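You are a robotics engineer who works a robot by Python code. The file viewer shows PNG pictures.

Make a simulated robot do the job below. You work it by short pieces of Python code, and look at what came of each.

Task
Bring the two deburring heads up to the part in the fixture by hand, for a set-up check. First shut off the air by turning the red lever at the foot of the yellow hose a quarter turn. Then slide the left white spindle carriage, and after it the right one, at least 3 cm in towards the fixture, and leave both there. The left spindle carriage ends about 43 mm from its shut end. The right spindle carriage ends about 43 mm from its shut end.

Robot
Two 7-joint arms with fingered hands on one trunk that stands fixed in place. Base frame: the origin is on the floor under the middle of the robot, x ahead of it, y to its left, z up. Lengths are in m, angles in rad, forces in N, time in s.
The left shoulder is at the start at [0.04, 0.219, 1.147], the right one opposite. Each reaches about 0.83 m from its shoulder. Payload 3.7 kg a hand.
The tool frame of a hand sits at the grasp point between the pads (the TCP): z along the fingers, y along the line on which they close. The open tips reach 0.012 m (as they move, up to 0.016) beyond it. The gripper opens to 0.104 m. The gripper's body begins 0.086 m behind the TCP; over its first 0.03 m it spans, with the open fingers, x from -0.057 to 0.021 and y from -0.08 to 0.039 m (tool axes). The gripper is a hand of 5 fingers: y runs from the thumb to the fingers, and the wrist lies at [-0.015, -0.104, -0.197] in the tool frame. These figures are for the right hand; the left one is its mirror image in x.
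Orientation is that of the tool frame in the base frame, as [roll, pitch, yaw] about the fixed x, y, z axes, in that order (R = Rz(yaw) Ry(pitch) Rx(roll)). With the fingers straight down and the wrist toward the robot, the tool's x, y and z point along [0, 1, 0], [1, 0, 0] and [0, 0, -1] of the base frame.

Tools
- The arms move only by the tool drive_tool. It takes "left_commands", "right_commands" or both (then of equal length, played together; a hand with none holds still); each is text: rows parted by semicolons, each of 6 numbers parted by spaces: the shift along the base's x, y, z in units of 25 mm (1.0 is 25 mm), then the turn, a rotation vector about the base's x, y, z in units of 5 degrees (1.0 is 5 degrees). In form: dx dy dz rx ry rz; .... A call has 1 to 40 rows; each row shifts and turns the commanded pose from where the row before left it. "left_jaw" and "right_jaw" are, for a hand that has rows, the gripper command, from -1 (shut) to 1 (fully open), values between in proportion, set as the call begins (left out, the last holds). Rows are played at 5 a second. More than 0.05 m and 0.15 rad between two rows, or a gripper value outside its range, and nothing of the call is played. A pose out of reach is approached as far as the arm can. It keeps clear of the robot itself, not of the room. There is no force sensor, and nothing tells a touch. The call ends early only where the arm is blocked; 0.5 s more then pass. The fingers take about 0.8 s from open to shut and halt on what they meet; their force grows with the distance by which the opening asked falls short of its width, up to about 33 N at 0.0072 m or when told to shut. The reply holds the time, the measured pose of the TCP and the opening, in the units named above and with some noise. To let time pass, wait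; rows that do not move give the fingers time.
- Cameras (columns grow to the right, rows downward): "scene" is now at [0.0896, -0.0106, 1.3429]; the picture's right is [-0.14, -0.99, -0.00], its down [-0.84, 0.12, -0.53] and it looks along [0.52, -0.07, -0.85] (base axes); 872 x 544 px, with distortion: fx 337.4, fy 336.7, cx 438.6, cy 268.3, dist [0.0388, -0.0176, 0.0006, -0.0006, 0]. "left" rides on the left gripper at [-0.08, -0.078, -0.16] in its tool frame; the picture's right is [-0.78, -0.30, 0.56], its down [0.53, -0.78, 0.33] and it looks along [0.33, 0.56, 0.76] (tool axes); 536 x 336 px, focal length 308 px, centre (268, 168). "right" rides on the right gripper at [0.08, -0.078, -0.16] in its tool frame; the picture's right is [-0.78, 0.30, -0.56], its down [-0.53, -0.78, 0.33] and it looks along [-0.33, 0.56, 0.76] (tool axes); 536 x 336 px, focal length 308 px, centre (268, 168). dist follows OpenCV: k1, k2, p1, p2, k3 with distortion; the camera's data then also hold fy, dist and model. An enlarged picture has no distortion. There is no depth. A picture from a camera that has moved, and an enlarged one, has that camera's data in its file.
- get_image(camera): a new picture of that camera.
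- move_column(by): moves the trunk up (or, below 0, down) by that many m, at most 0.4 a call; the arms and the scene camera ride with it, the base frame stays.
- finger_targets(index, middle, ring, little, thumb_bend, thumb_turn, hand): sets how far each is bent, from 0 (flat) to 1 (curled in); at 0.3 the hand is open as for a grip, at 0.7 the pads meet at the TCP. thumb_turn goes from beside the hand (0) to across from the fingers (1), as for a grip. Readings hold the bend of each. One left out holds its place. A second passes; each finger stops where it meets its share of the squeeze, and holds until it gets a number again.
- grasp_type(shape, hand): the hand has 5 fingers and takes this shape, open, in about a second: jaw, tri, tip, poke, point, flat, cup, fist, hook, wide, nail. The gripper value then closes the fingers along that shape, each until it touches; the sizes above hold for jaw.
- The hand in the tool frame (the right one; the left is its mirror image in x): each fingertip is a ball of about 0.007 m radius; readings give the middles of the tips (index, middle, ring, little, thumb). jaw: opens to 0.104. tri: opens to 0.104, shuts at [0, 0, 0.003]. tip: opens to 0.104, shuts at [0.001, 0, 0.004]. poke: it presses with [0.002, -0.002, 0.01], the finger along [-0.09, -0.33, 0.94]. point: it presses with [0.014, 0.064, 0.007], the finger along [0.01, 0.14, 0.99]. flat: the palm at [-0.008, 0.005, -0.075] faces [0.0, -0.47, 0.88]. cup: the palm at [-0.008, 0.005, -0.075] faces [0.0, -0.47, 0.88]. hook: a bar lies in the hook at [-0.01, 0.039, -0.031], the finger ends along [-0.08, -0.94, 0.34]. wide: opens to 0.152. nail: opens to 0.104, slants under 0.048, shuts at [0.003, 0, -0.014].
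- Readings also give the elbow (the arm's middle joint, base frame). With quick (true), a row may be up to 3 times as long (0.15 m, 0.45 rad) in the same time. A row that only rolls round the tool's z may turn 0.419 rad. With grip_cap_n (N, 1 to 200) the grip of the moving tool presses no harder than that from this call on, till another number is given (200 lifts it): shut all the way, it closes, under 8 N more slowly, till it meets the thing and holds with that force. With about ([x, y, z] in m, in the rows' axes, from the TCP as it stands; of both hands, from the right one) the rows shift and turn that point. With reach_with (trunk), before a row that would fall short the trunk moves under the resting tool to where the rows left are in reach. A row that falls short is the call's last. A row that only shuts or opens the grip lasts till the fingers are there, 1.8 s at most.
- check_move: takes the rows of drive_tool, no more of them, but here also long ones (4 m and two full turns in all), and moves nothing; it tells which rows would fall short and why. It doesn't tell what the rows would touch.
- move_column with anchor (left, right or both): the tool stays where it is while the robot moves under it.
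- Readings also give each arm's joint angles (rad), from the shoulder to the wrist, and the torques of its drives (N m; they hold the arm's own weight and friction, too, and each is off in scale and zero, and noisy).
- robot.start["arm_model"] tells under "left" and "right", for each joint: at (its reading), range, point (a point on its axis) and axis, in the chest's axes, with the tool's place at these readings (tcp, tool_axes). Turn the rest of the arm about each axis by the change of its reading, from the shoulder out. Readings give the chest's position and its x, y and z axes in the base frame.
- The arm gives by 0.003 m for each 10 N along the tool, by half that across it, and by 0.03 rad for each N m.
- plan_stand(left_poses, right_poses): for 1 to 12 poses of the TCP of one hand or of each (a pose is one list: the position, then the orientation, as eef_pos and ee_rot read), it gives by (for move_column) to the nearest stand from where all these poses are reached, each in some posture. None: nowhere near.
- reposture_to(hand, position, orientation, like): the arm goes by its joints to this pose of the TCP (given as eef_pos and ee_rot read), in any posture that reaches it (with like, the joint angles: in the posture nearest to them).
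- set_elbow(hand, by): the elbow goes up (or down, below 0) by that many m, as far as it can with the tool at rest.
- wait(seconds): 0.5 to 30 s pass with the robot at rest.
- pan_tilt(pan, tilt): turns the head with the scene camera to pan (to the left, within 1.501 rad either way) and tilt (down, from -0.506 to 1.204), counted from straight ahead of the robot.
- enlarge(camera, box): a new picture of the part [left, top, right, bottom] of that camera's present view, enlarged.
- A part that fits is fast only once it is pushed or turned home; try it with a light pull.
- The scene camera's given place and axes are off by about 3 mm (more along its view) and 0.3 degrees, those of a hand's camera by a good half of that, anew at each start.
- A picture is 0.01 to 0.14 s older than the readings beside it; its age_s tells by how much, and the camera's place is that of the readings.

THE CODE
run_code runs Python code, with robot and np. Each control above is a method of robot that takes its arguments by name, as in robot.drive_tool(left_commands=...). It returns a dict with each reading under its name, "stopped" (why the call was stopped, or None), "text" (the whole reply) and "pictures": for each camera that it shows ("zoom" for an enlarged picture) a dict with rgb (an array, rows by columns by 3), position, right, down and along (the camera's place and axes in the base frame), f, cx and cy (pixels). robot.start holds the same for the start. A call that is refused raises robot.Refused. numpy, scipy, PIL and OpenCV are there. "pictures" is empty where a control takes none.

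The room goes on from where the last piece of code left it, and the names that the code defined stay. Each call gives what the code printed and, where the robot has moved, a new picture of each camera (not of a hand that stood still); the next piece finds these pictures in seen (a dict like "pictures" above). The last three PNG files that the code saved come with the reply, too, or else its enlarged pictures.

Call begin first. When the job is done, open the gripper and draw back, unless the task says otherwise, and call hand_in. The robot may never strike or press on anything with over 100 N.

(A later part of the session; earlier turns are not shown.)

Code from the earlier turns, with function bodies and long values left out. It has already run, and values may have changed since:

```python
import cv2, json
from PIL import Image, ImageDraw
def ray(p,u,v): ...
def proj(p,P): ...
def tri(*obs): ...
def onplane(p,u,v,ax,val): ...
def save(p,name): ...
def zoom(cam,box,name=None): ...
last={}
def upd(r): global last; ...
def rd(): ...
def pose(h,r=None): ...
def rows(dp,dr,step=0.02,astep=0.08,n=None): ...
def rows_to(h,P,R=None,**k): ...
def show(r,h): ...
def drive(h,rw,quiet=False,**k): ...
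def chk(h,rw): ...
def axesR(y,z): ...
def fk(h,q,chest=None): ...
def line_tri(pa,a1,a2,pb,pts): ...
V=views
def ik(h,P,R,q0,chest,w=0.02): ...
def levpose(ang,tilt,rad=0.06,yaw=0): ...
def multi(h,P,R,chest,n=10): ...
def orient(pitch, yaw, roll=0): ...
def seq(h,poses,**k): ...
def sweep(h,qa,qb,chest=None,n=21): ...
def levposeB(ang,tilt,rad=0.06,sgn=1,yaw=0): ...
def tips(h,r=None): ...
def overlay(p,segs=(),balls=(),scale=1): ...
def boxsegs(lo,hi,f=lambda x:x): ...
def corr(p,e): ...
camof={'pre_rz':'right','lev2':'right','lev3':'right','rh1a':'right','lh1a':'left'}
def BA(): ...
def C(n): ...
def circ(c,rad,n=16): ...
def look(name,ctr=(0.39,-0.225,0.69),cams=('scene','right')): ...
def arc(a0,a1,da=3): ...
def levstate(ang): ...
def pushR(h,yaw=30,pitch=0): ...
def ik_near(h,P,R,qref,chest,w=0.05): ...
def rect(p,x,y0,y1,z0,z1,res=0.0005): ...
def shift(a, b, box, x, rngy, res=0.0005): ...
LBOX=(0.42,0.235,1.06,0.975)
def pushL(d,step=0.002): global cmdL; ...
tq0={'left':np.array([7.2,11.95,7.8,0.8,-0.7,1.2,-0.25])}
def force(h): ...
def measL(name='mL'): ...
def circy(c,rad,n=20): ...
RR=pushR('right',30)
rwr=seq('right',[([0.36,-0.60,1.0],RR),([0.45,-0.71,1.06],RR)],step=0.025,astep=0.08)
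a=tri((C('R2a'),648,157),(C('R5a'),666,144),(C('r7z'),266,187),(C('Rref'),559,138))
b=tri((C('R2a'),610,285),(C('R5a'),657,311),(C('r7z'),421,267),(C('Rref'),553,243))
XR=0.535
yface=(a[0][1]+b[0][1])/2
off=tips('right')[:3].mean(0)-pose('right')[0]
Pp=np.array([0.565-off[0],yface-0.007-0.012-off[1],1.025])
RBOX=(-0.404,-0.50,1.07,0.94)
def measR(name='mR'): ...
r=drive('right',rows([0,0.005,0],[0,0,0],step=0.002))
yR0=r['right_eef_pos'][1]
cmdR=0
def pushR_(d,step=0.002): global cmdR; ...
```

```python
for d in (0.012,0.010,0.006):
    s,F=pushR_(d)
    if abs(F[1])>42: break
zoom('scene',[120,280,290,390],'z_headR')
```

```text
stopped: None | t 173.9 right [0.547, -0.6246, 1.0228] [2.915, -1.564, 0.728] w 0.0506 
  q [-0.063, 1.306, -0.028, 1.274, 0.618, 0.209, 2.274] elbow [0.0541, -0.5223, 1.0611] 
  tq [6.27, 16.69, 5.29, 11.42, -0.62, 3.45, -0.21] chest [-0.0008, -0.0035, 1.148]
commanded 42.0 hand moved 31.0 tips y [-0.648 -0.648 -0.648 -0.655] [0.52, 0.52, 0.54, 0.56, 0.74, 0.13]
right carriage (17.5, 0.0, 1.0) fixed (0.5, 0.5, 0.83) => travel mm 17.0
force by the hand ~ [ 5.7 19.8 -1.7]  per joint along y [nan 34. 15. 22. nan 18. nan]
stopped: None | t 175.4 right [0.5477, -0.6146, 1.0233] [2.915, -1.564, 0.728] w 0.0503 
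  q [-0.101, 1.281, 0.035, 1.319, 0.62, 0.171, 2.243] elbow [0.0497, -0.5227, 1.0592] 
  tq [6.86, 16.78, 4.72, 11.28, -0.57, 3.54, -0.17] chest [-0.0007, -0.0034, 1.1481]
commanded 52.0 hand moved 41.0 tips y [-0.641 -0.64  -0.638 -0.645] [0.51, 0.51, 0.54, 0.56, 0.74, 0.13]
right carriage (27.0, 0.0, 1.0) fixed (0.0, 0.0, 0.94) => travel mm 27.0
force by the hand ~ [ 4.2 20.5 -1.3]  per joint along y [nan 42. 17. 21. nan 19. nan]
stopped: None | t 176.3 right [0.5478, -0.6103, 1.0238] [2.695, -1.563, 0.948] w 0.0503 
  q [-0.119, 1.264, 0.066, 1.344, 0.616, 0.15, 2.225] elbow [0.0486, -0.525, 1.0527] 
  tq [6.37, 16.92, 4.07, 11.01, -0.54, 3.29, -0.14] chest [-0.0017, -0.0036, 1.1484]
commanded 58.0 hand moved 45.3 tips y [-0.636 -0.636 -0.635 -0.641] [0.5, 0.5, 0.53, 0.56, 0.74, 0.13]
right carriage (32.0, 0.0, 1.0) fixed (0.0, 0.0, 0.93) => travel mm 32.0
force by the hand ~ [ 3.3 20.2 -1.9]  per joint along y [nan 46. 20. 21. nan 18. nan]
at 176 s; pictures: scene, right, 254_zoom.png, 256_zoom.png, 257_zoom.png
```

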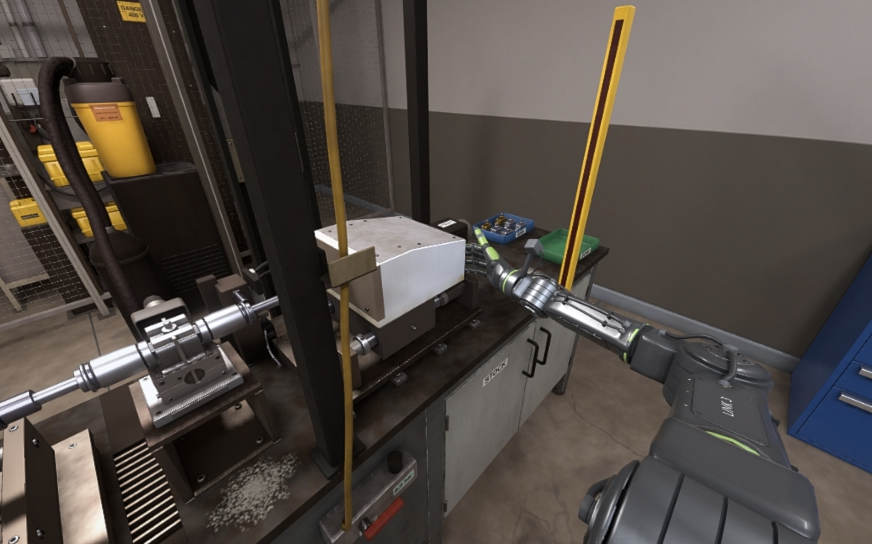

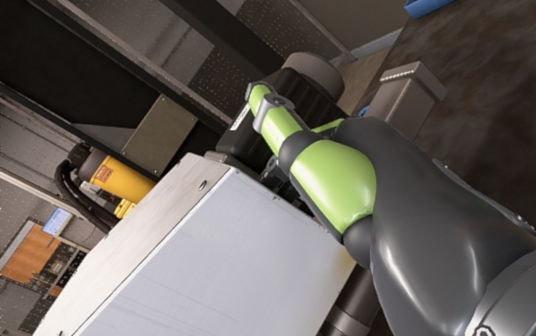

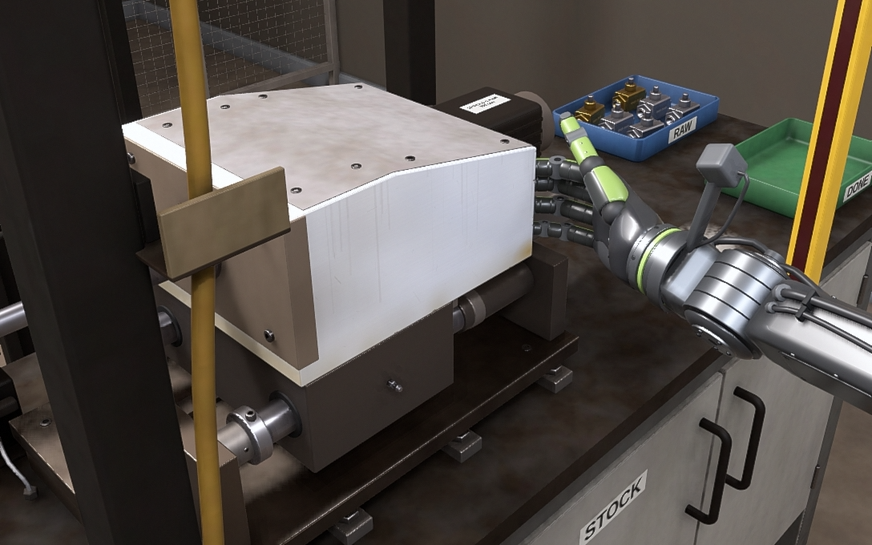

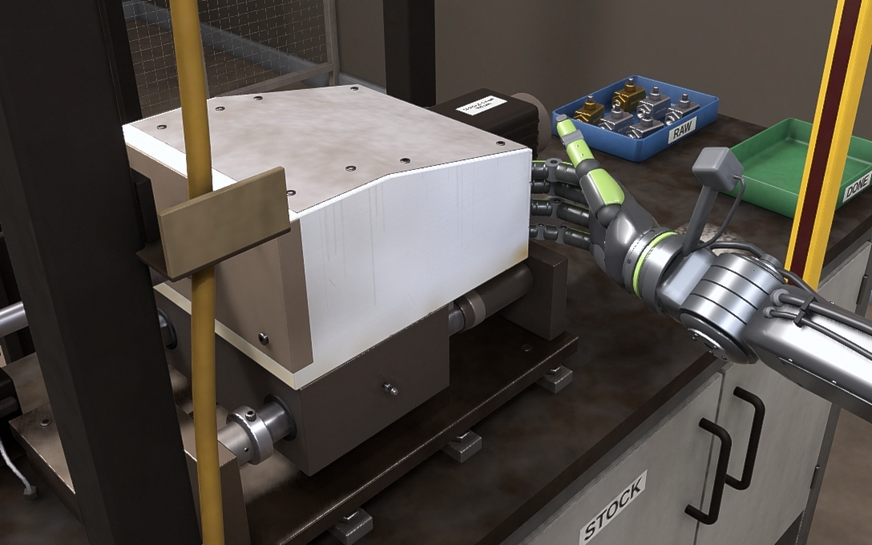

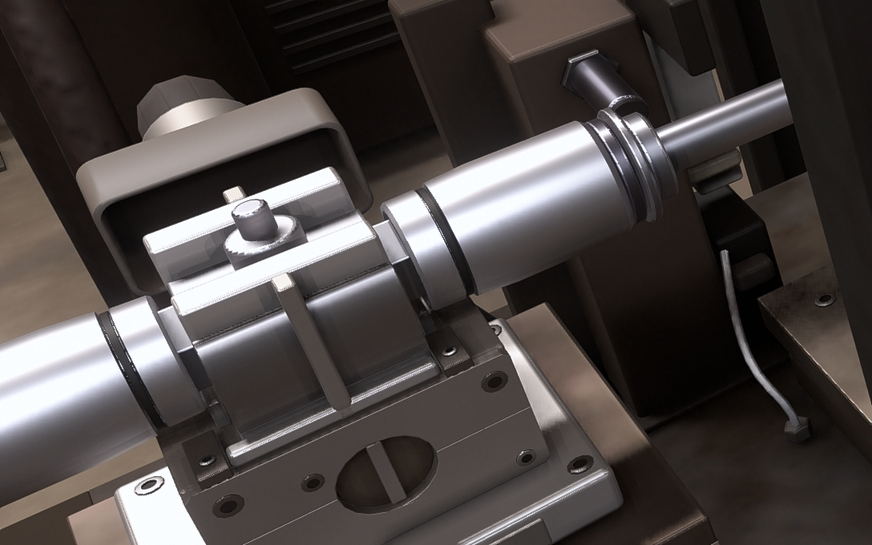

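```python
for i in range(9):
    d=min(0.005,(43-s)/1000*1.3)
    if d<0.0008: break
    s,F=pushR_(d)
    if np.linalg.norm(F)>58 or min(last['right_bend'][:3])<0.35: break
```

```text
stopped: None | t 177.4 right [0.5451, -0.6069, 1.0227] [2.76, -1.565, 0.876] w 0.0497 
  q [-0.138, 1.246, 0.103, 1.372, 0.613, 0.122, 2.208] elbow [0.0468, -0.5211, 1.0494] 
  tq [5.84, 16.14, 3.75, 13.91, -0.64, 3.65, -0.3] chest [-0.0027, -0.0041, 1.1485]
commanded 63.0 hand moved 48.7 tips y [-0.634 -0.635 -0.634 -0.638] [0.49, 0.49, 0.51, 0.56, 0.74, 0.13]
right carriage (33.0, 0.0, 1.0) fixed (0.0, 0.0, 0.91) => travel mm 33.0
force by the hand ~ [ 1.9 25.  -2.3]  per joint along y [nan 65. 21. 27. nan 21. nan]
stopped: None | t 178.5 right [0.5463, -0.6039, 1.0229] [2.48, -1.562, 1.152] w 0.049 
  q [-0.154, 1.227, 0.138, 1.395, 0.606, 0.096, 2.189] elbow [0.0427, -0.5202, 1.041] 
  tq [5.79, 15.99, 1.97, 15.5, -0.62, 3.98, -0.2] chest [-0.0028, -0.0058, 1.148]
commanded 68.0 hand moved 51.7 tips y [-0.634 -0.635 -0.635 -0.635] [0.46, 0.46, 0.49, 0.55, 0.34, 0.24]
right carriage (33.0, 0.0, 1.0) fixed (0.5, 0.0, 0.91) => travel mm 32.5
force by the hand ~ [ 3.5 28.4 -3.3]  per joint along y [nan 78. 29. 30. nan 23. nan]
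stopped: None | t 179.6 right [0.5452, -0.6003, 1.0233] [2.364, -1.551, 1.265] w 0.0485 
  q [-0.155, 1.211, 0.155, 1.415, 0.595, 0.072, 2.171] elbow [0.0445, -0.5182, 1.0375] 
  tq [6.08, 14.77, 0.9, 17.04, -0.31, 4.24, 0.11] chest [-0.0029, -0.0063, 1.148]
commanded 73.0 hand moved 55.3 tips y [-0.632 -0.633 -0.631 -0.632] [0.45, 0.45, 0.47, 0.53, 0.34, 0.24]
right carriage (35.0, 0.0, 1.0) fixed (0.0, 0.0, 0.87) => travel mm 35.0
force by the hand ~ [ 4.3 31.5 -3.9]  per joint along y [ nan 102.  34.  33.  nan  25.  nan]
stopped: None | t 180.7 right [0.5459, -0.5951, 1.0237] [2.445, -1.548, 1.178] w 0.048 
  q [-0.162, 1.197, 0.176, 1.435, 0.588, 0.051, 2.159] elbow [0.0409, -0.5142, 1.0373] 
  tq [5.57, 14.73, 0.59, 18.07, -0.11, 4.36, 0.19] chest [-0.0024, -0.0059, 1.1477]
commanded 78.0 hand moved 60.5 tips y [-0.63  -0.63  -0.629 -0.629] [0.43, 0.43, 0.46, 0.51, 0.34, 0.24]
right carriage (36.5, 0.0, 1.0) fixed (0.0, 0.0, 0.85) => travel mm 36.5
force by the hand ~ [ 0.  33.6 -3.6]  per joint along y [nan nan 34. 35. nan 26. nan]
stopped: None | t 181.8 right [0.5453, -0.5919, 1.0242] [2.334, -1.545, 1.287] w 0.0474 
  q [-0.168, 1.18, 0.195, 1.456, 0.581, 0.03, 2.147] elbow [0.0386, -0.518, 1.0321] 
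  tq [5.46, 13.98, -0.55, 18.22, -0.01, 4.21, 0.27] chest [-0.0025, -0.006, 1.1478]
commanded 83.0 hand moved 63.7 tips y [-0.63 -0.63 -0.63 -0.63] [0.4, 0.41, 0.43, 0.48, 0.34, 0.24]
right carriage (37.0, 0.0, 1.0) fixed (0.5, 0.0, 0.84) => travel mm 36.5
force by the hand ~ [ 0.4 34.6 -4.7]  per joint along y [nan nan 38. 35. nan 25. nan]
stopped: None | t 182.9 right [0.5444, -0.5867, 1.0234] [2.259, -1.545, 1.361] w 0.0473 
  q [-0.171, 1.159, 0.216, 1.48, 0.571, 0.003, 2.133] elbow [0.0396, -0.5118, 1.0238] 
  tq [5.9, 14.13, -1.14, 18.56, 0.14, 4.31, 0.23] chest [-0.0026, -0.0061, 1.1478]
commanded 88.0 hand moved 68.9 tips y [-0.629 -0.628 -0.63  -0.627] [0.38, 0.38, 0.4, 0.45, 0.34, 0.22]
right carriage (38.0, 0.0, 1.0) fixed (0.0, 0.0, 0.82) => travel mm 38.0
force by the hand ~ [ 1.1 35.3 -4.4]  per joint along y [nan nan 39. 36. nan 26. nan]
stopped: None | t 184.0 right [0.5435, -0.5808, 1.0244] [2.336, -1.545, 1.279] w 0.0465 
  q [-0.168, 1.138, 0.23, 1.503, 0.56, -0.021, 2.119] elbow [0.0363, -0.51, 1.0141] 
  tq [5.34, 13.94, -1.26, 18.45, 0.34, 4.25, 0.33] chest [-0.0028, -0.0061, 1.1477]
commanded 93.0 hand moved 74.8 tips y [-0.628 -0.627 -0.627 -0.627] [0.35, 0.34, 0.36, 0.42, 0.74, 0.2]
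right carriage (38.5, 0.0, 0.99) fixed (0.0, 0.0, 0.82) => travel mm 38.5
force by the hand ~ [-5.5 36.4 -3.9]  per joint along y [nan nan 38. 36. nan 26. nan]
at 184 s; pictures: scene, right, 268_zoom.png, 270_zoom.png, 272_zoom.png
```

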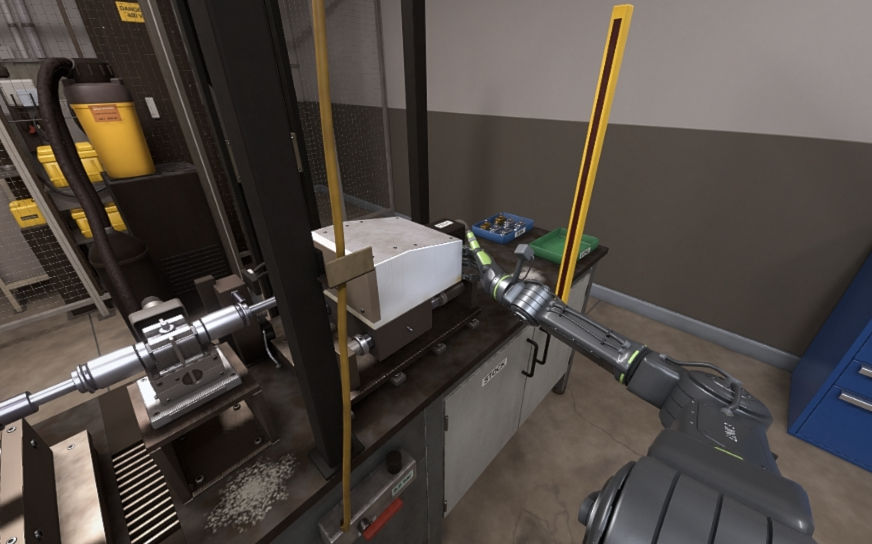

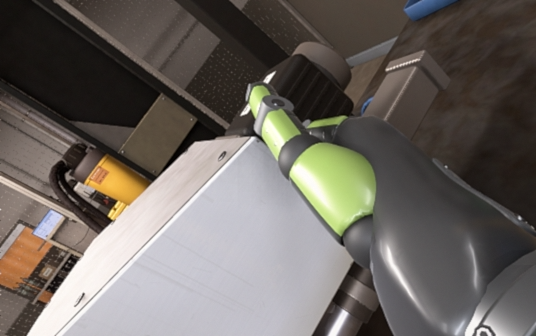

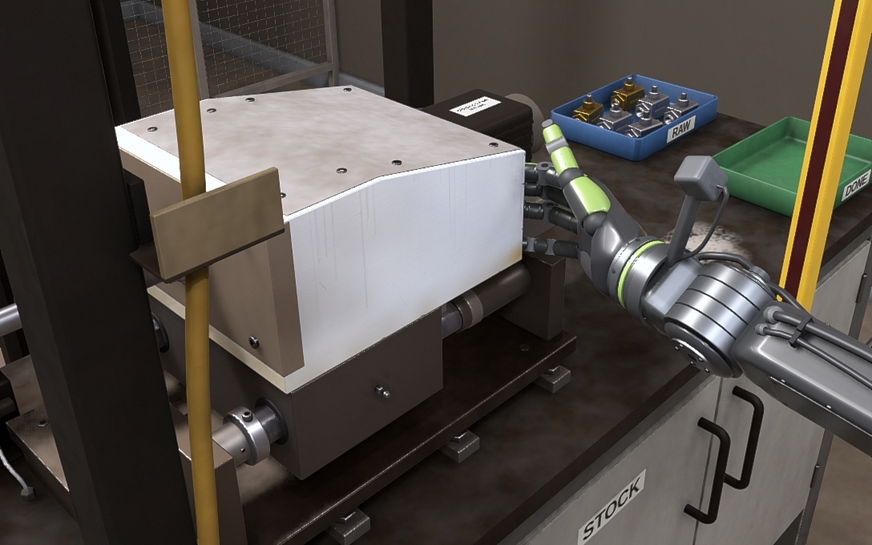

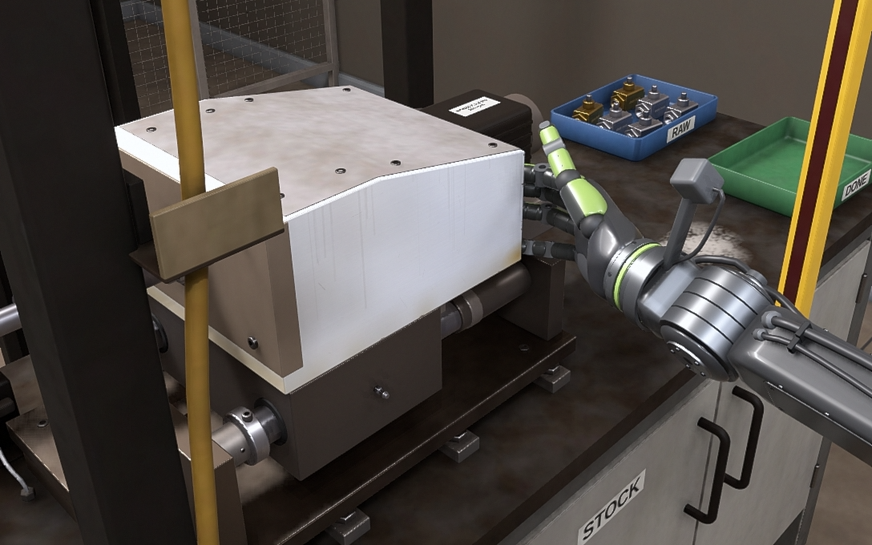

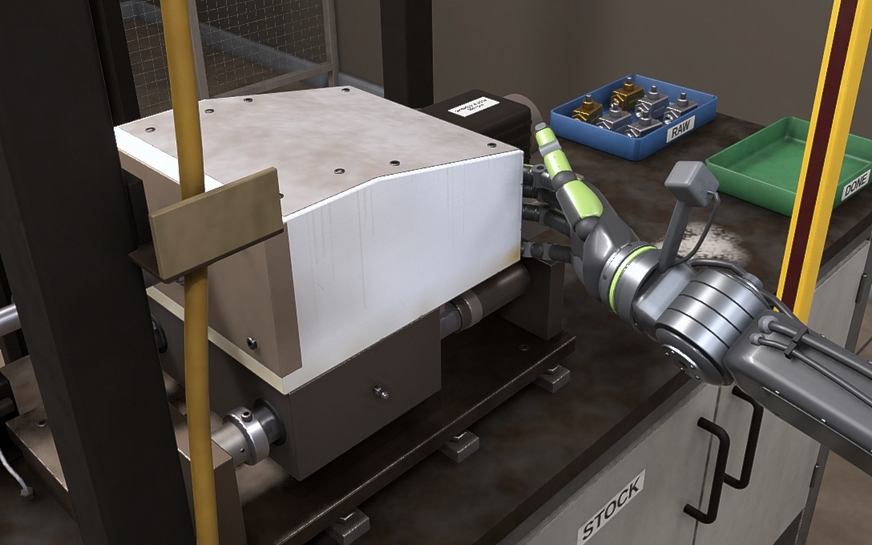

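```python
r=drive('right',rows([0,-0.065,0],[0,0,0],step=0.005));cmdR-=0.065
print(tips('right'),r['right_bend'])
r=drive('right',['0 0 0 0 0 0']*2,grip_cap_n=200)
r=upd(robot.finger_targets(hand='right',index=0.58,middle=0.56,ring=0.58,little=0.55));r=upd(robot.wait(seconds=1.5))
print(tips('right'),r['right_bend']);s=measR()
```

```text
stopped: None | t 186.9 right [0.5508, -0.6266, 1.0253] [-0.007, -1.569, -2.607] w 0.0487 
  q [0.03, 1.339, -0.164, 1.213, 0.62, 0.283, 2.327] elbow [0.0593, -0.5279, 1.0706] 
  tq [6.12, 19.82, 8.13, 1.09, 0.26, 0.76, -0.14] chest [0.0004, 0.0006, 1.1481]
[[ 0.576 -0.661  1.032]
 [ 0.577 -0.662  1.013]
 [ 0.573 -0.662  0.994]
 [ 0.555 -0.664  0.962]
 [ 0.54  -0.69   1.075]] [0.41, 0.41, 0.43, 0.47, 0.34, 0.24]
stopped: None | t 187.4 right [0.5508, -0.6265, 1.0252] [-0.036, -1.57, -2.579] w 0.0487 
  q [0.028, 1.337, -0.162, 1.215, 0.621, 0.281, 2.325] elbow [0.0593, -0.5279, 1.0706] 
  tq [6.14, 18.99, 7.86, 1.13, 0.19, 0.8, -0.12] chest [0.0004, 0.0006, 1.1481]
[[ 0.566 -0.644  1.031]
 [ 0.567 -0.646  1.014]
 [ 0.563 -0.647  0.998]
 [ 0.555 -0.656  0.977]
 [ 0.539 -0.691  1.074]] [0.57, 0.56, 0.57, 0.55, 0.74, 0.13]
right carriage (38.5, 0.0, 1.0) fixed (0.0, 0.0, 0.93) => travel mm 38.5
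at 190 s; pictures: scene, right, left, 278_zoom.png
```

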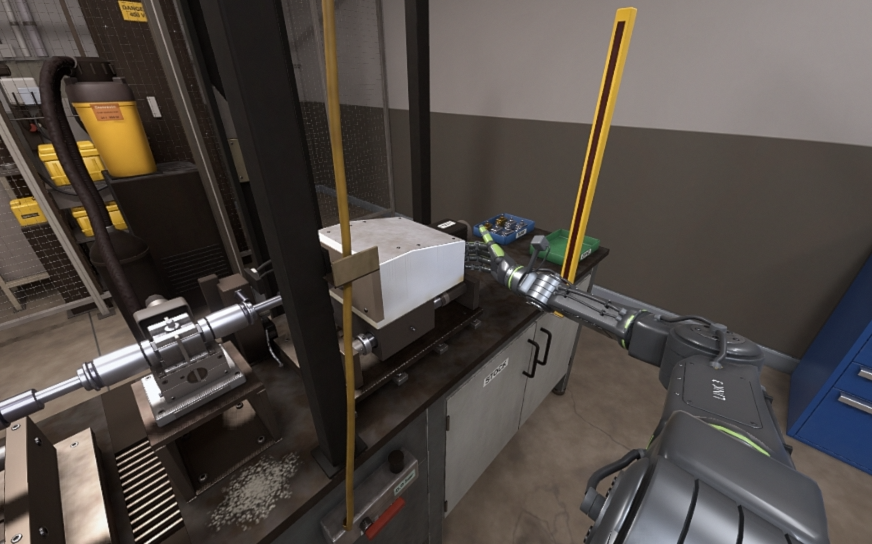

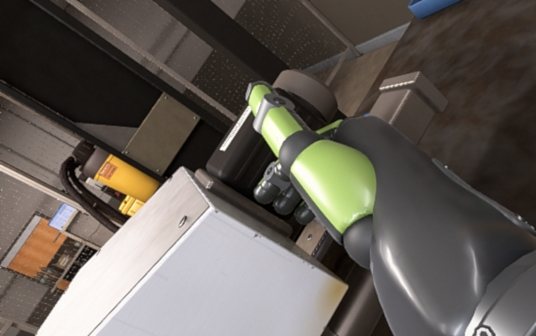

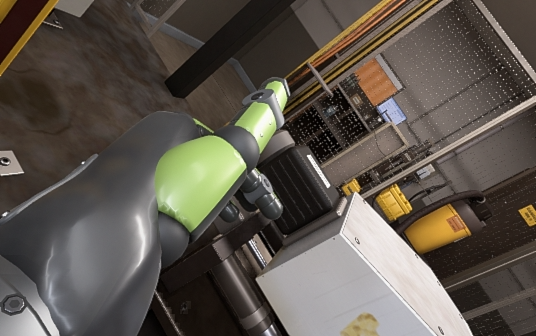

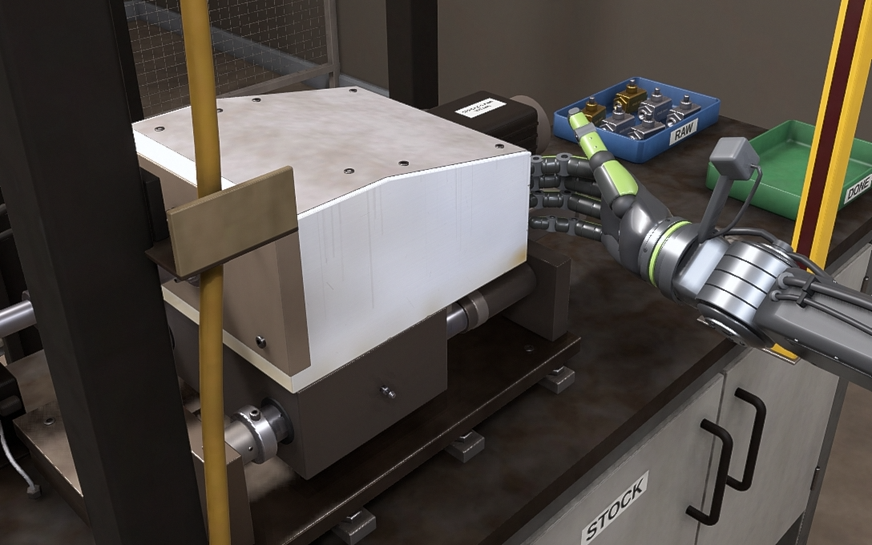

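```python
tq0['right']=np.array(last['right_joint torques'])
s,F=pushR_(0.028)
for i in range(8):
    d=min(0.005,(43-s)/1000*1.4)
    if d<0.0008: break
    s,F=pushR_(d)
    if np.linalg.norm(F)>58 or min(last['right_bend'][:3])<0.40: break
```

```text
stopped: None | t 193.6 right [0.5501, -0.61, 1.0234] [-0.897, -1.571, -1.737] w 0.0527 
  q [-0.106, 1.274, 0.044, 1.339, 0.649, 0.162, 2.211] elbow [0.0497, -0.5213, 1.0563] 
  tq [4.59, 15.45, 3.89, 10.89, -0.86, 2.92, -0.56] chest [0.0005, -0.0036, 1.148]
commanded 56.0 hand moved 45.6 tips y [-0.63  -0.631 -0.631 -0.64 ] [0.56, 0.55, 0.59, 0.55, 0.74, 0.13]
right carriage (38.0, 0.0, 0.99) fixed (0.0, 0.0, 0.93) => travel mm 38.0
force by the hand ~ [ 1.  20.4 -3.8]  per joint along y [nan 52. 25. 20. nan 15. nan]
stopped: None | t 194.7 right [0.55, -0.6077, 1.0236] [-2.347, -1.568, -0.295] w 0.052 
  q [-0.12, 1.258, 0.075, 1.358, 0.646, 0.138, 2.194] elbow [0.046, -0.523, 1.0505] 
  tq [5.42, 15.84, 3.78, 13.7, -0.85, 3.74, -0.58] chest [0.0005, -0.0048, 1.1484]
commanded 61.0 hand moved 47.9 tips y [-0.628 -0.629 -0.632 -0.638] [0.55, 0.55, 0.57, 0.55, 0.74, 0.13]
right carriage (38.5, 0.0, 0.99) fixed (0.5, 0.0, 0.92) => travel mm 38.0
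force by the hand ~ [ 2.1 25.  -2.5]  per joint along y [nan 52. 24. 26. nan 21. nan]
stopped: None | t 195.8 right [0.5502, -0.6066, 1.0244] [3.061, -1.567, 0.571] w 0.0512 
  q [-0.133, 1.241, 0.11, 1.379, 0.639, 0.11, 2.173] elbow [0.0454, -0.5173, 1.0449] 
  tq [4.36, 14.53, 0.86, 17.76, -1.02, 4.69, -0.53] chest [0.0005, -0.007, 1.1472]
commanded 66.0 hand moved 49.0 tips y [-0.628 -0.628 -0.629 -0.637] [0.55, 0.54, 0.57, 0.55, 0.74, 0.13]
right carriage (38.5, 0.0, 1.0) fixed (0.0, 0.0, 0.91) => travel mm 38.5
force by the hand ~ [-1.  34.7 -4.1]  per joint along y [nan 80. 40. 34. nan 28. nan]
stopped: None | t 196.9 right [0.5495, -0.6022, 1.023] [2.39, -1.559, 1.239] w 0.051 
  q [-0.14, 1.223, 0.131, 1.398, 0.63, 0.089, 2.155] elbow [0.0463, -0.5188, 1.0408] 
  tq [4.81, 14.54, 0.52, 18.76, -0.75, 4.97, -0.39] chest [-0.0002, -0.0072, 1.146]
commanded 71.0 hand moved 53.4 tips y [-0.624 -0.625 -0.625 -0.633] [0.54, 0.54, 0.55, 0.55, 0.74, 0.13]
right carriage (41.5, 0.0, 0.99) fixed (0.0, 0.0, 0.9) => travel mm 41.5
force by the hand ~ [-1.3 36.5 -3.4]  per joint along y [nan 85. 40. 36. nan 30. nan]
stopped: None | t 197.8 right [0.5493, -0.6002, 1.0271] [1.838, -1.557, 1.792] w 0.0542 
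  q [-0.141, 1.215, 0.147, 1.41, 0.627, 0.079, 2.149] elbow [0.0418, -0.5167, 1.0404] 
  tq [2.98, 12.52, -3.14, 18.61, -0.81, 4.24, -0.28] chest [-0.0023, -0.0072, 1.1482]
commanded 73.1 hand moved 55.4 tips y [-0.623 -0.624 -0.622 -0.631] [0.54, 0.53, 0.55, 0.55, 0.74, 0.13]
right carriage (43.5, 0.0, 0.99) fixed (0.0, 0.0, 0.91) => travel mm 43.5
force by the hand ~ [ 4.2 37.9 -8.8]  per joint along y [ nan 115.  58.  36.  nan  25.  nan]
at 198 s; pictures: scene, right, 285_zoom.png, 287_zoom.png, 289_zoom.png
```

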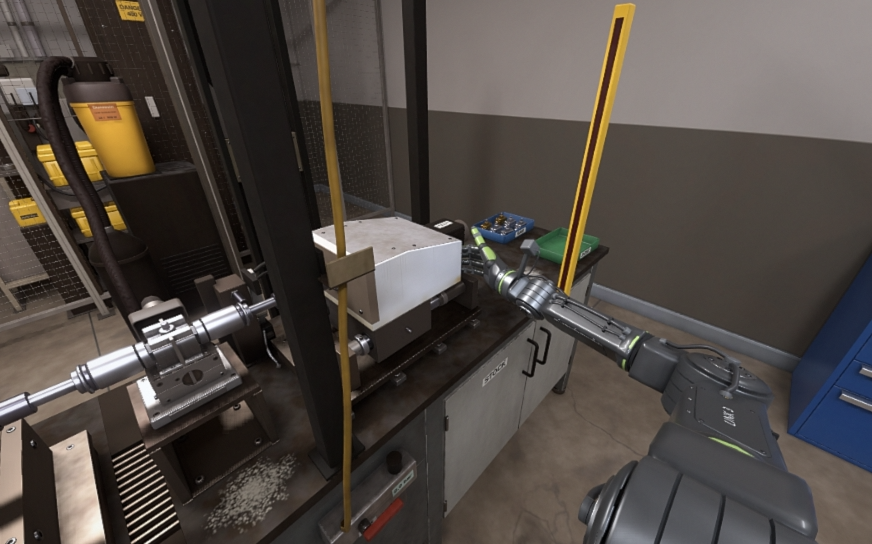

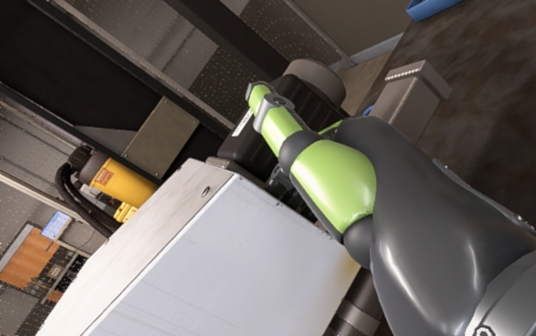

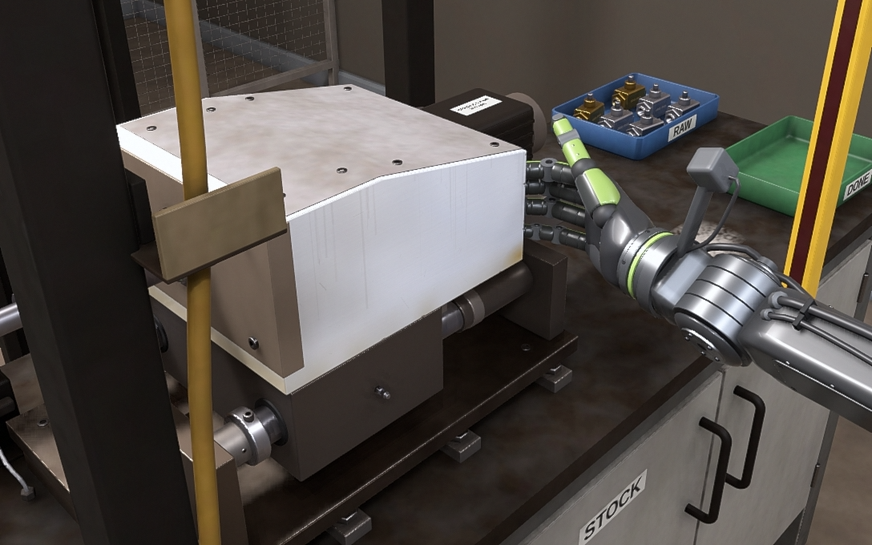

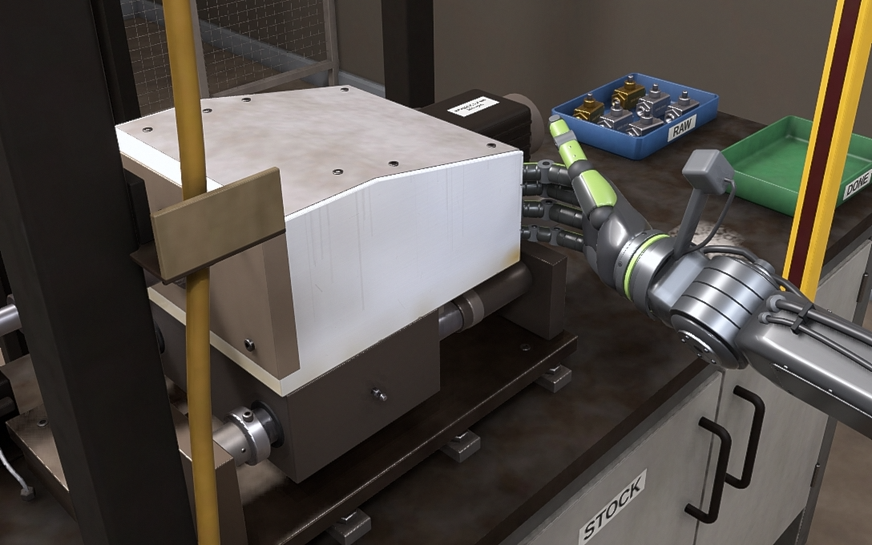

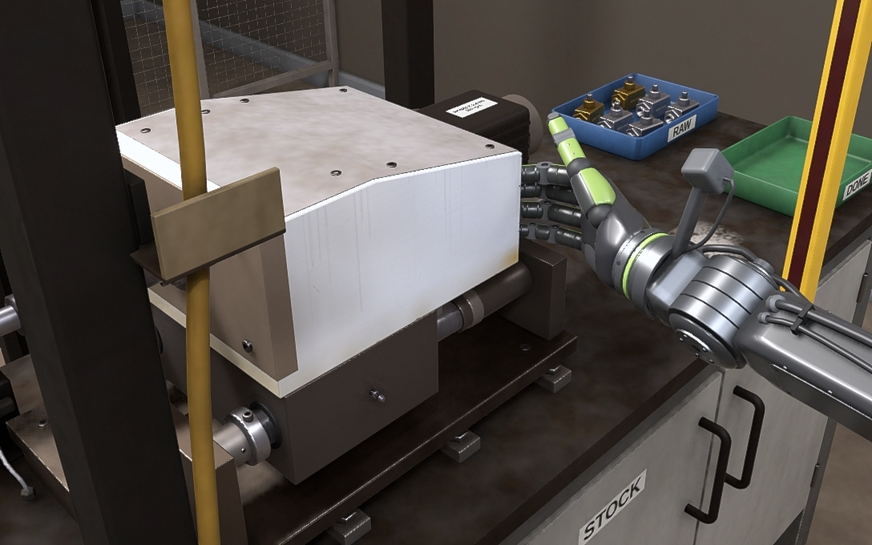

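```python
r=drive('right',rows([0,-0.03,0],[0,0,0],step=0.002)+rows([0,-0.035,0],[0,0,0],step=0.008));print(tips('right'))
s=measR()
r=drive('right',rows_to('right',[0.40,-0.66,1.05],RR,step=0.02))
r=upd(robot.wait(seconds=10));s=measR()
```

```text
stopped: None | t 202.3 right [0.5502, -0.6466, 1.0231] [0.103, -1.57, -2.719] w 0.0601 
  q [0.182, 1.354, -0.337, 1.11, 0.562, 0.353, 2.421] elbow [0.0735, -0.5267, 1.0749] 
  tq [7.07, 19.65, 7.22, 0.25, 0.18, 0.81, -0.02] chest [0.0001, 0.0009, 1.148]
[[ 0.552 -0.653  1.025]
 [ 0.566 -0.666  1.012]
 [ 0.562 -0.667  0.997]
 [ 0.554 -0.676  0.975]
 [ 0.538 -0.711  1.072]]
right carriage (43.0, 0.0, 0.99) fixed (0.0, 0.0, 0.94) => travel mm 43.0
stopped: None | t 204.5 right [0.3996, -0.6597, 1.0519] [0.039, -1.568, -2.655] w 0.0601 
  q [-1.182, 1.131, 1.052, 1.461, 0.276, 0.414, 2.686] elbow [-0.0669, -0.5102, 1.0896] 
  tq [1.48, 7.72, 8.35, 0.76, 0.33, 0.41, -0.02] chest [-0.0008, -0.0007, 1.1447]
right carriage (43.0, 0.0, 0.99) fixed (0.0, 0.0, 0.97) => travel mm 43.0
at 215 s; pictures: scene, right, left, 292_zoom.png, 295_zoom.png
```

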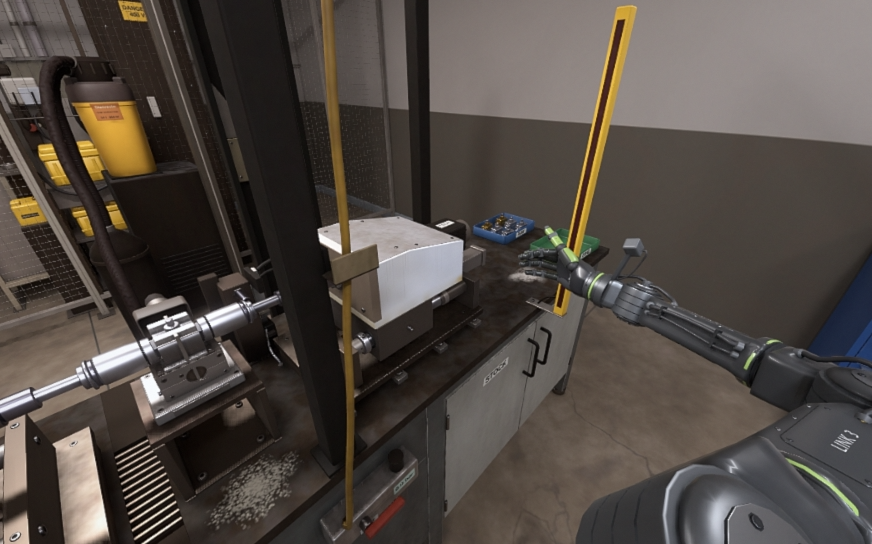

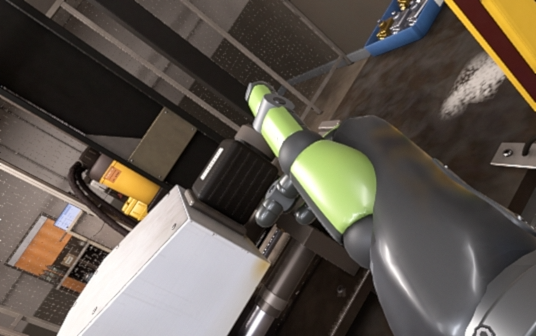

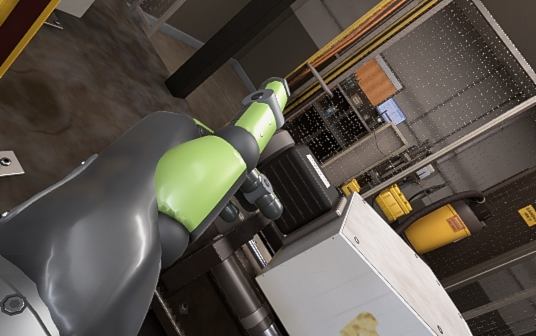

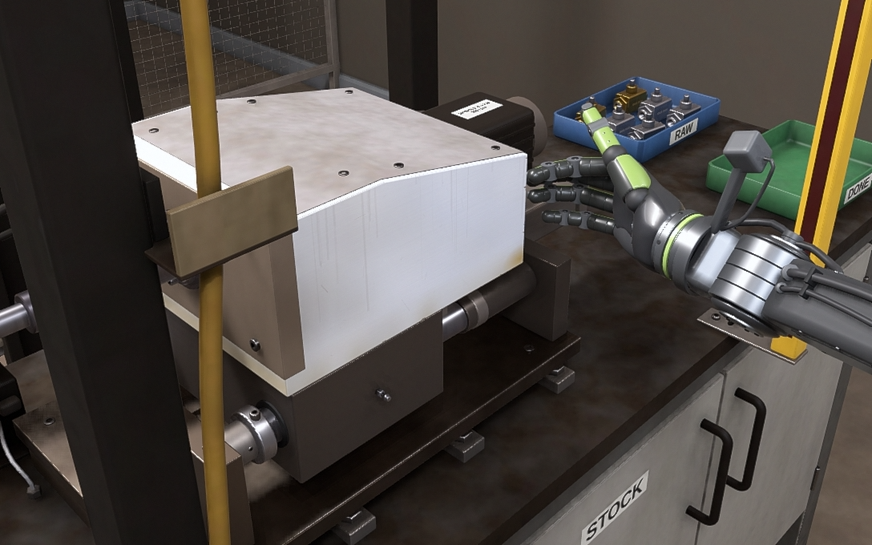

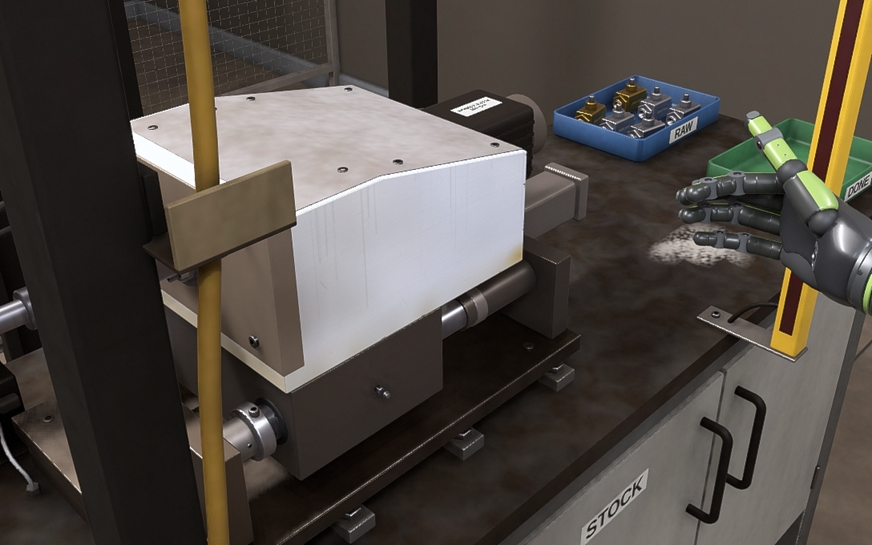

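```python
for h,P in (('left',[0.35,0.51,1.05]),('right',[0.35,-0.60,1.03])):
    rw=rows_to(h,P,None,step=0.02)
    t=chk(h,rw)
    if 'every row' in t['text']: drive(h,rw)
    r=upd(robot.grasp_type(shape='jaw',hand=h))
r=upd(robot.wait(seconds=20));print(r['left_width'],r['right_width'])
s=measR('endR')
robot.pan_tilt(pan=0.42,tilt=0.55);s=measL('endL')
robot.pan_tilt(pan=-0.14,tilt=1.014)
p=robot.get_image(camera='scene')['pictures']['scene'];save(p,'end.png')
zoom('scene',[450,230,590,330]);save(V['endL'],'endL.png')
z=zoom('scene',[450,230,590,330]);save(z,'endlever.png')
```

```text
every row is in reach
left fingertips at the last pose, as now bent (base frame): [[0.356, 0.518, 1.054], [0.367, 0.53, 1.039], [0.363, 0.532, 1.022], [0.353, 0.54, 1.001], [0.338, 0.573, 1.099]]
stopped: None | t 216.4 left [0.3505, 0.5107, 1.0499] [-0.352, 1.567, -0.876] w 0.0582 
  q [0.7, 2.131, -1.583, 2.128, 1.716, 0.888, 1.48] elbow [-0.0556, 0.4979, 1.263] 
  tq [-0.3, 11.25, 6.19, -0.8, -0.3, 1.37, -0.2] chest [-0.0012, -0.0008, 1.1447]
every row is in reach
right fingertips at the last pose, as now bent (base frame): [[0.353, -0.607, 1.031], [0.367, -0.62, 1.018], [0.363, -0.621, 1.002], [0.354, -0.63, 0.98], [0.339, -0.663, 1.078]]
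stopped: None | t 218.9 right [0.3504, -0.6001, 1.0287] [0.178, -1.569, -2.798] w 0.0601 
  q [-1.178, 0.888, 1.051, 1.761, 0.197, 0.323, 2.639] elbow [-0.127, -0.4754, 1.064] 
  tq [-1.51, 5.63, 8.34, 2.07, 0.31, 0.51, -0.09] chest [-0.0023, 0.0003, 1.1444]
0.0979 0.1011
right carriage (43.5, 0.0, 0.99) fixed (0.0, 0.0, 0.97) => travel mm 43.5
left carriage (-39.0, 0.0, 1.0) fixed (0.0, -0.5, 0.98) => travel mm 39.0
at 247 s; pictures: scene, right, left, end.png, endL.png, endlever.png
```

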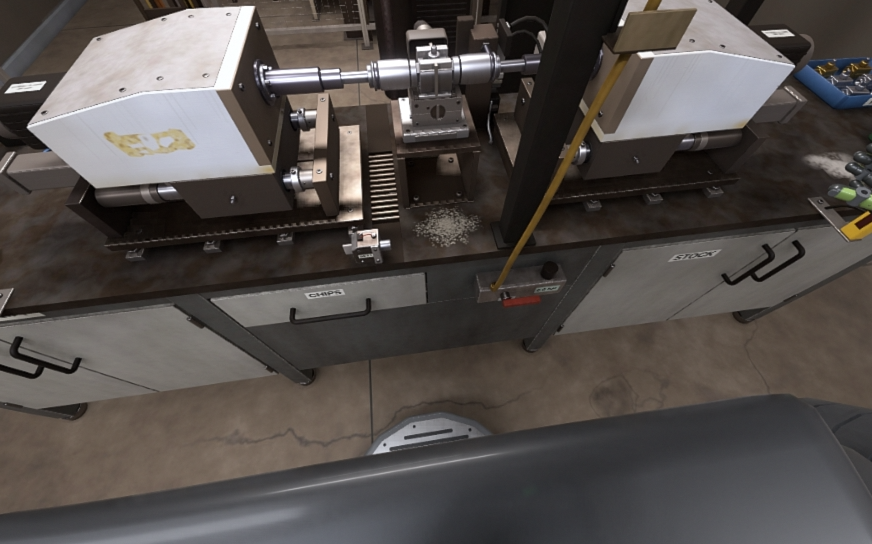

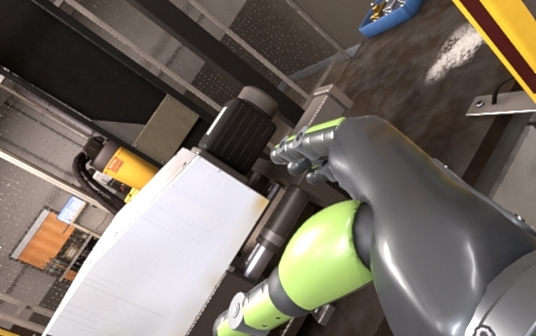

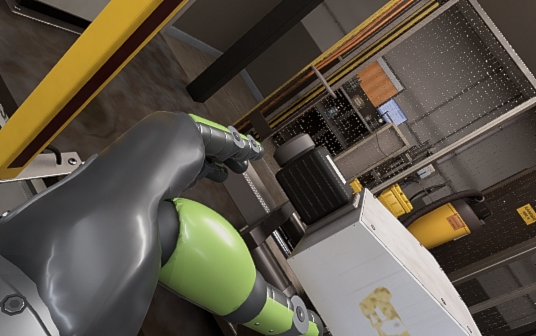

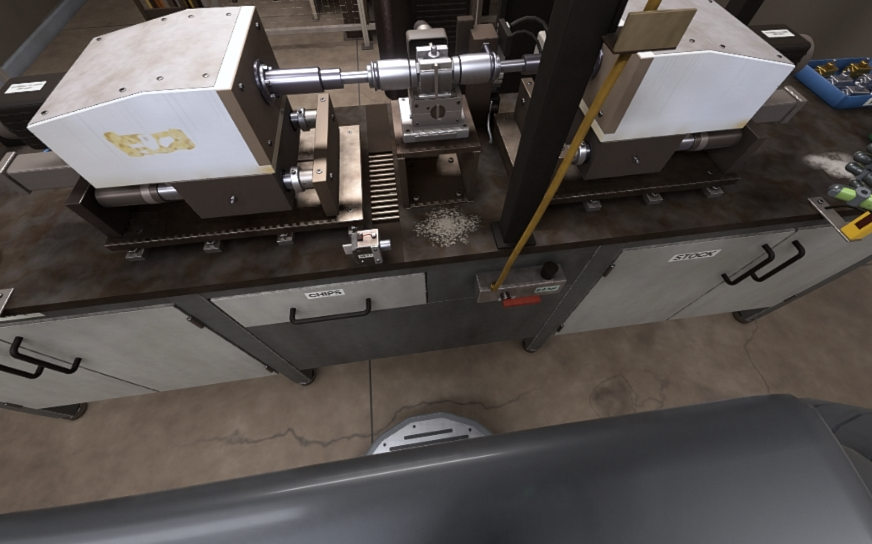

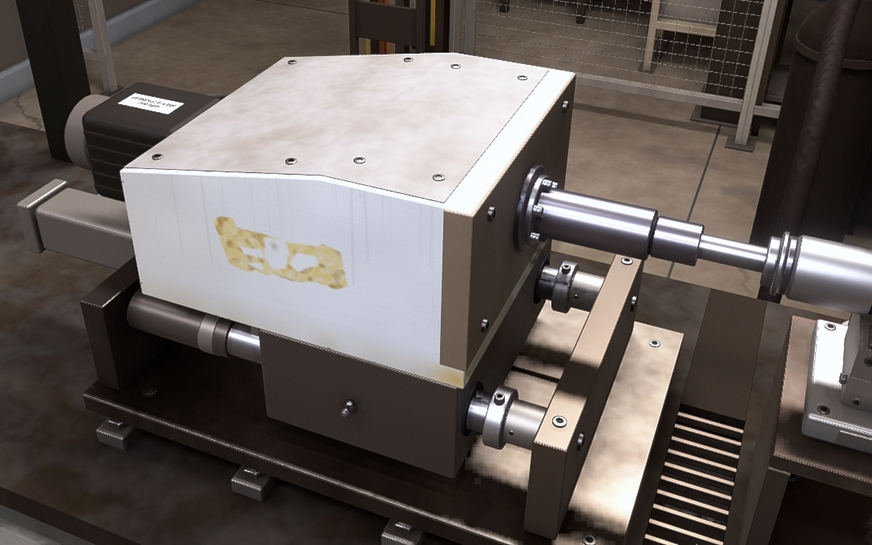

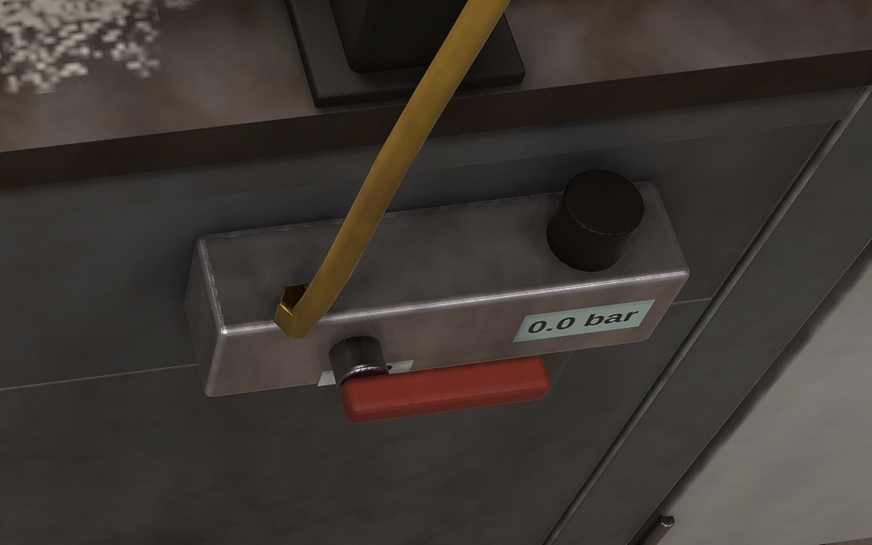

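```python
def shift_sub(a,b,box,x,rngy,res=0.0005):
    y0,y1,z0,z1=box
    A=cv2.cvtColor(rect(a,x,y0,y1,z0,z1),cv2.COLOR_RGB2GRAY)
    B=cv2.cvtColor(rect(b,x,y0+rngy[1],y1+rngy[0],z0+0.006,z1-0.006),cv2.COLOR_RGB2GRAY)
    m=cv2.matchTemplate(B,A,cv2.TM_CCOEFF_NORMED);_,mx,_,(i,j)=cv2.minMaxLoc(m)
    l,c,rr_=m[j,i-1:i+2];return (rngy[1]-(i+0.5*(l-rr_)/(l-2*c+rr_))*res)*1000
def fineL(name):
    return round(float(shift_sub(C('Lref'),C(name),(0.165,0.09,0.955,0.88),0.54,(-0.01,0.01))-shift_sub(C('Lref'),C(name),LBOX,0.537,(-0.07,0.01))),2)
print('t=151',fineL('mL'),'t=245',fineL('endL'))
robot.pan_tilt(pan=0.42,tilt=0.55)
for i in range(2):
    zoom('scene',[320,190,576,390],'cr');print(rd()['time_s'],fineL('cr'))
    if i==0: robot.wait(seconds=30)
```

```text
t=151 40.27 t=245 39.03
251.5 38.98
282.9 38.98
at 283 s; pictures: scene, 313_zoom.png, 316_zoom.png
```

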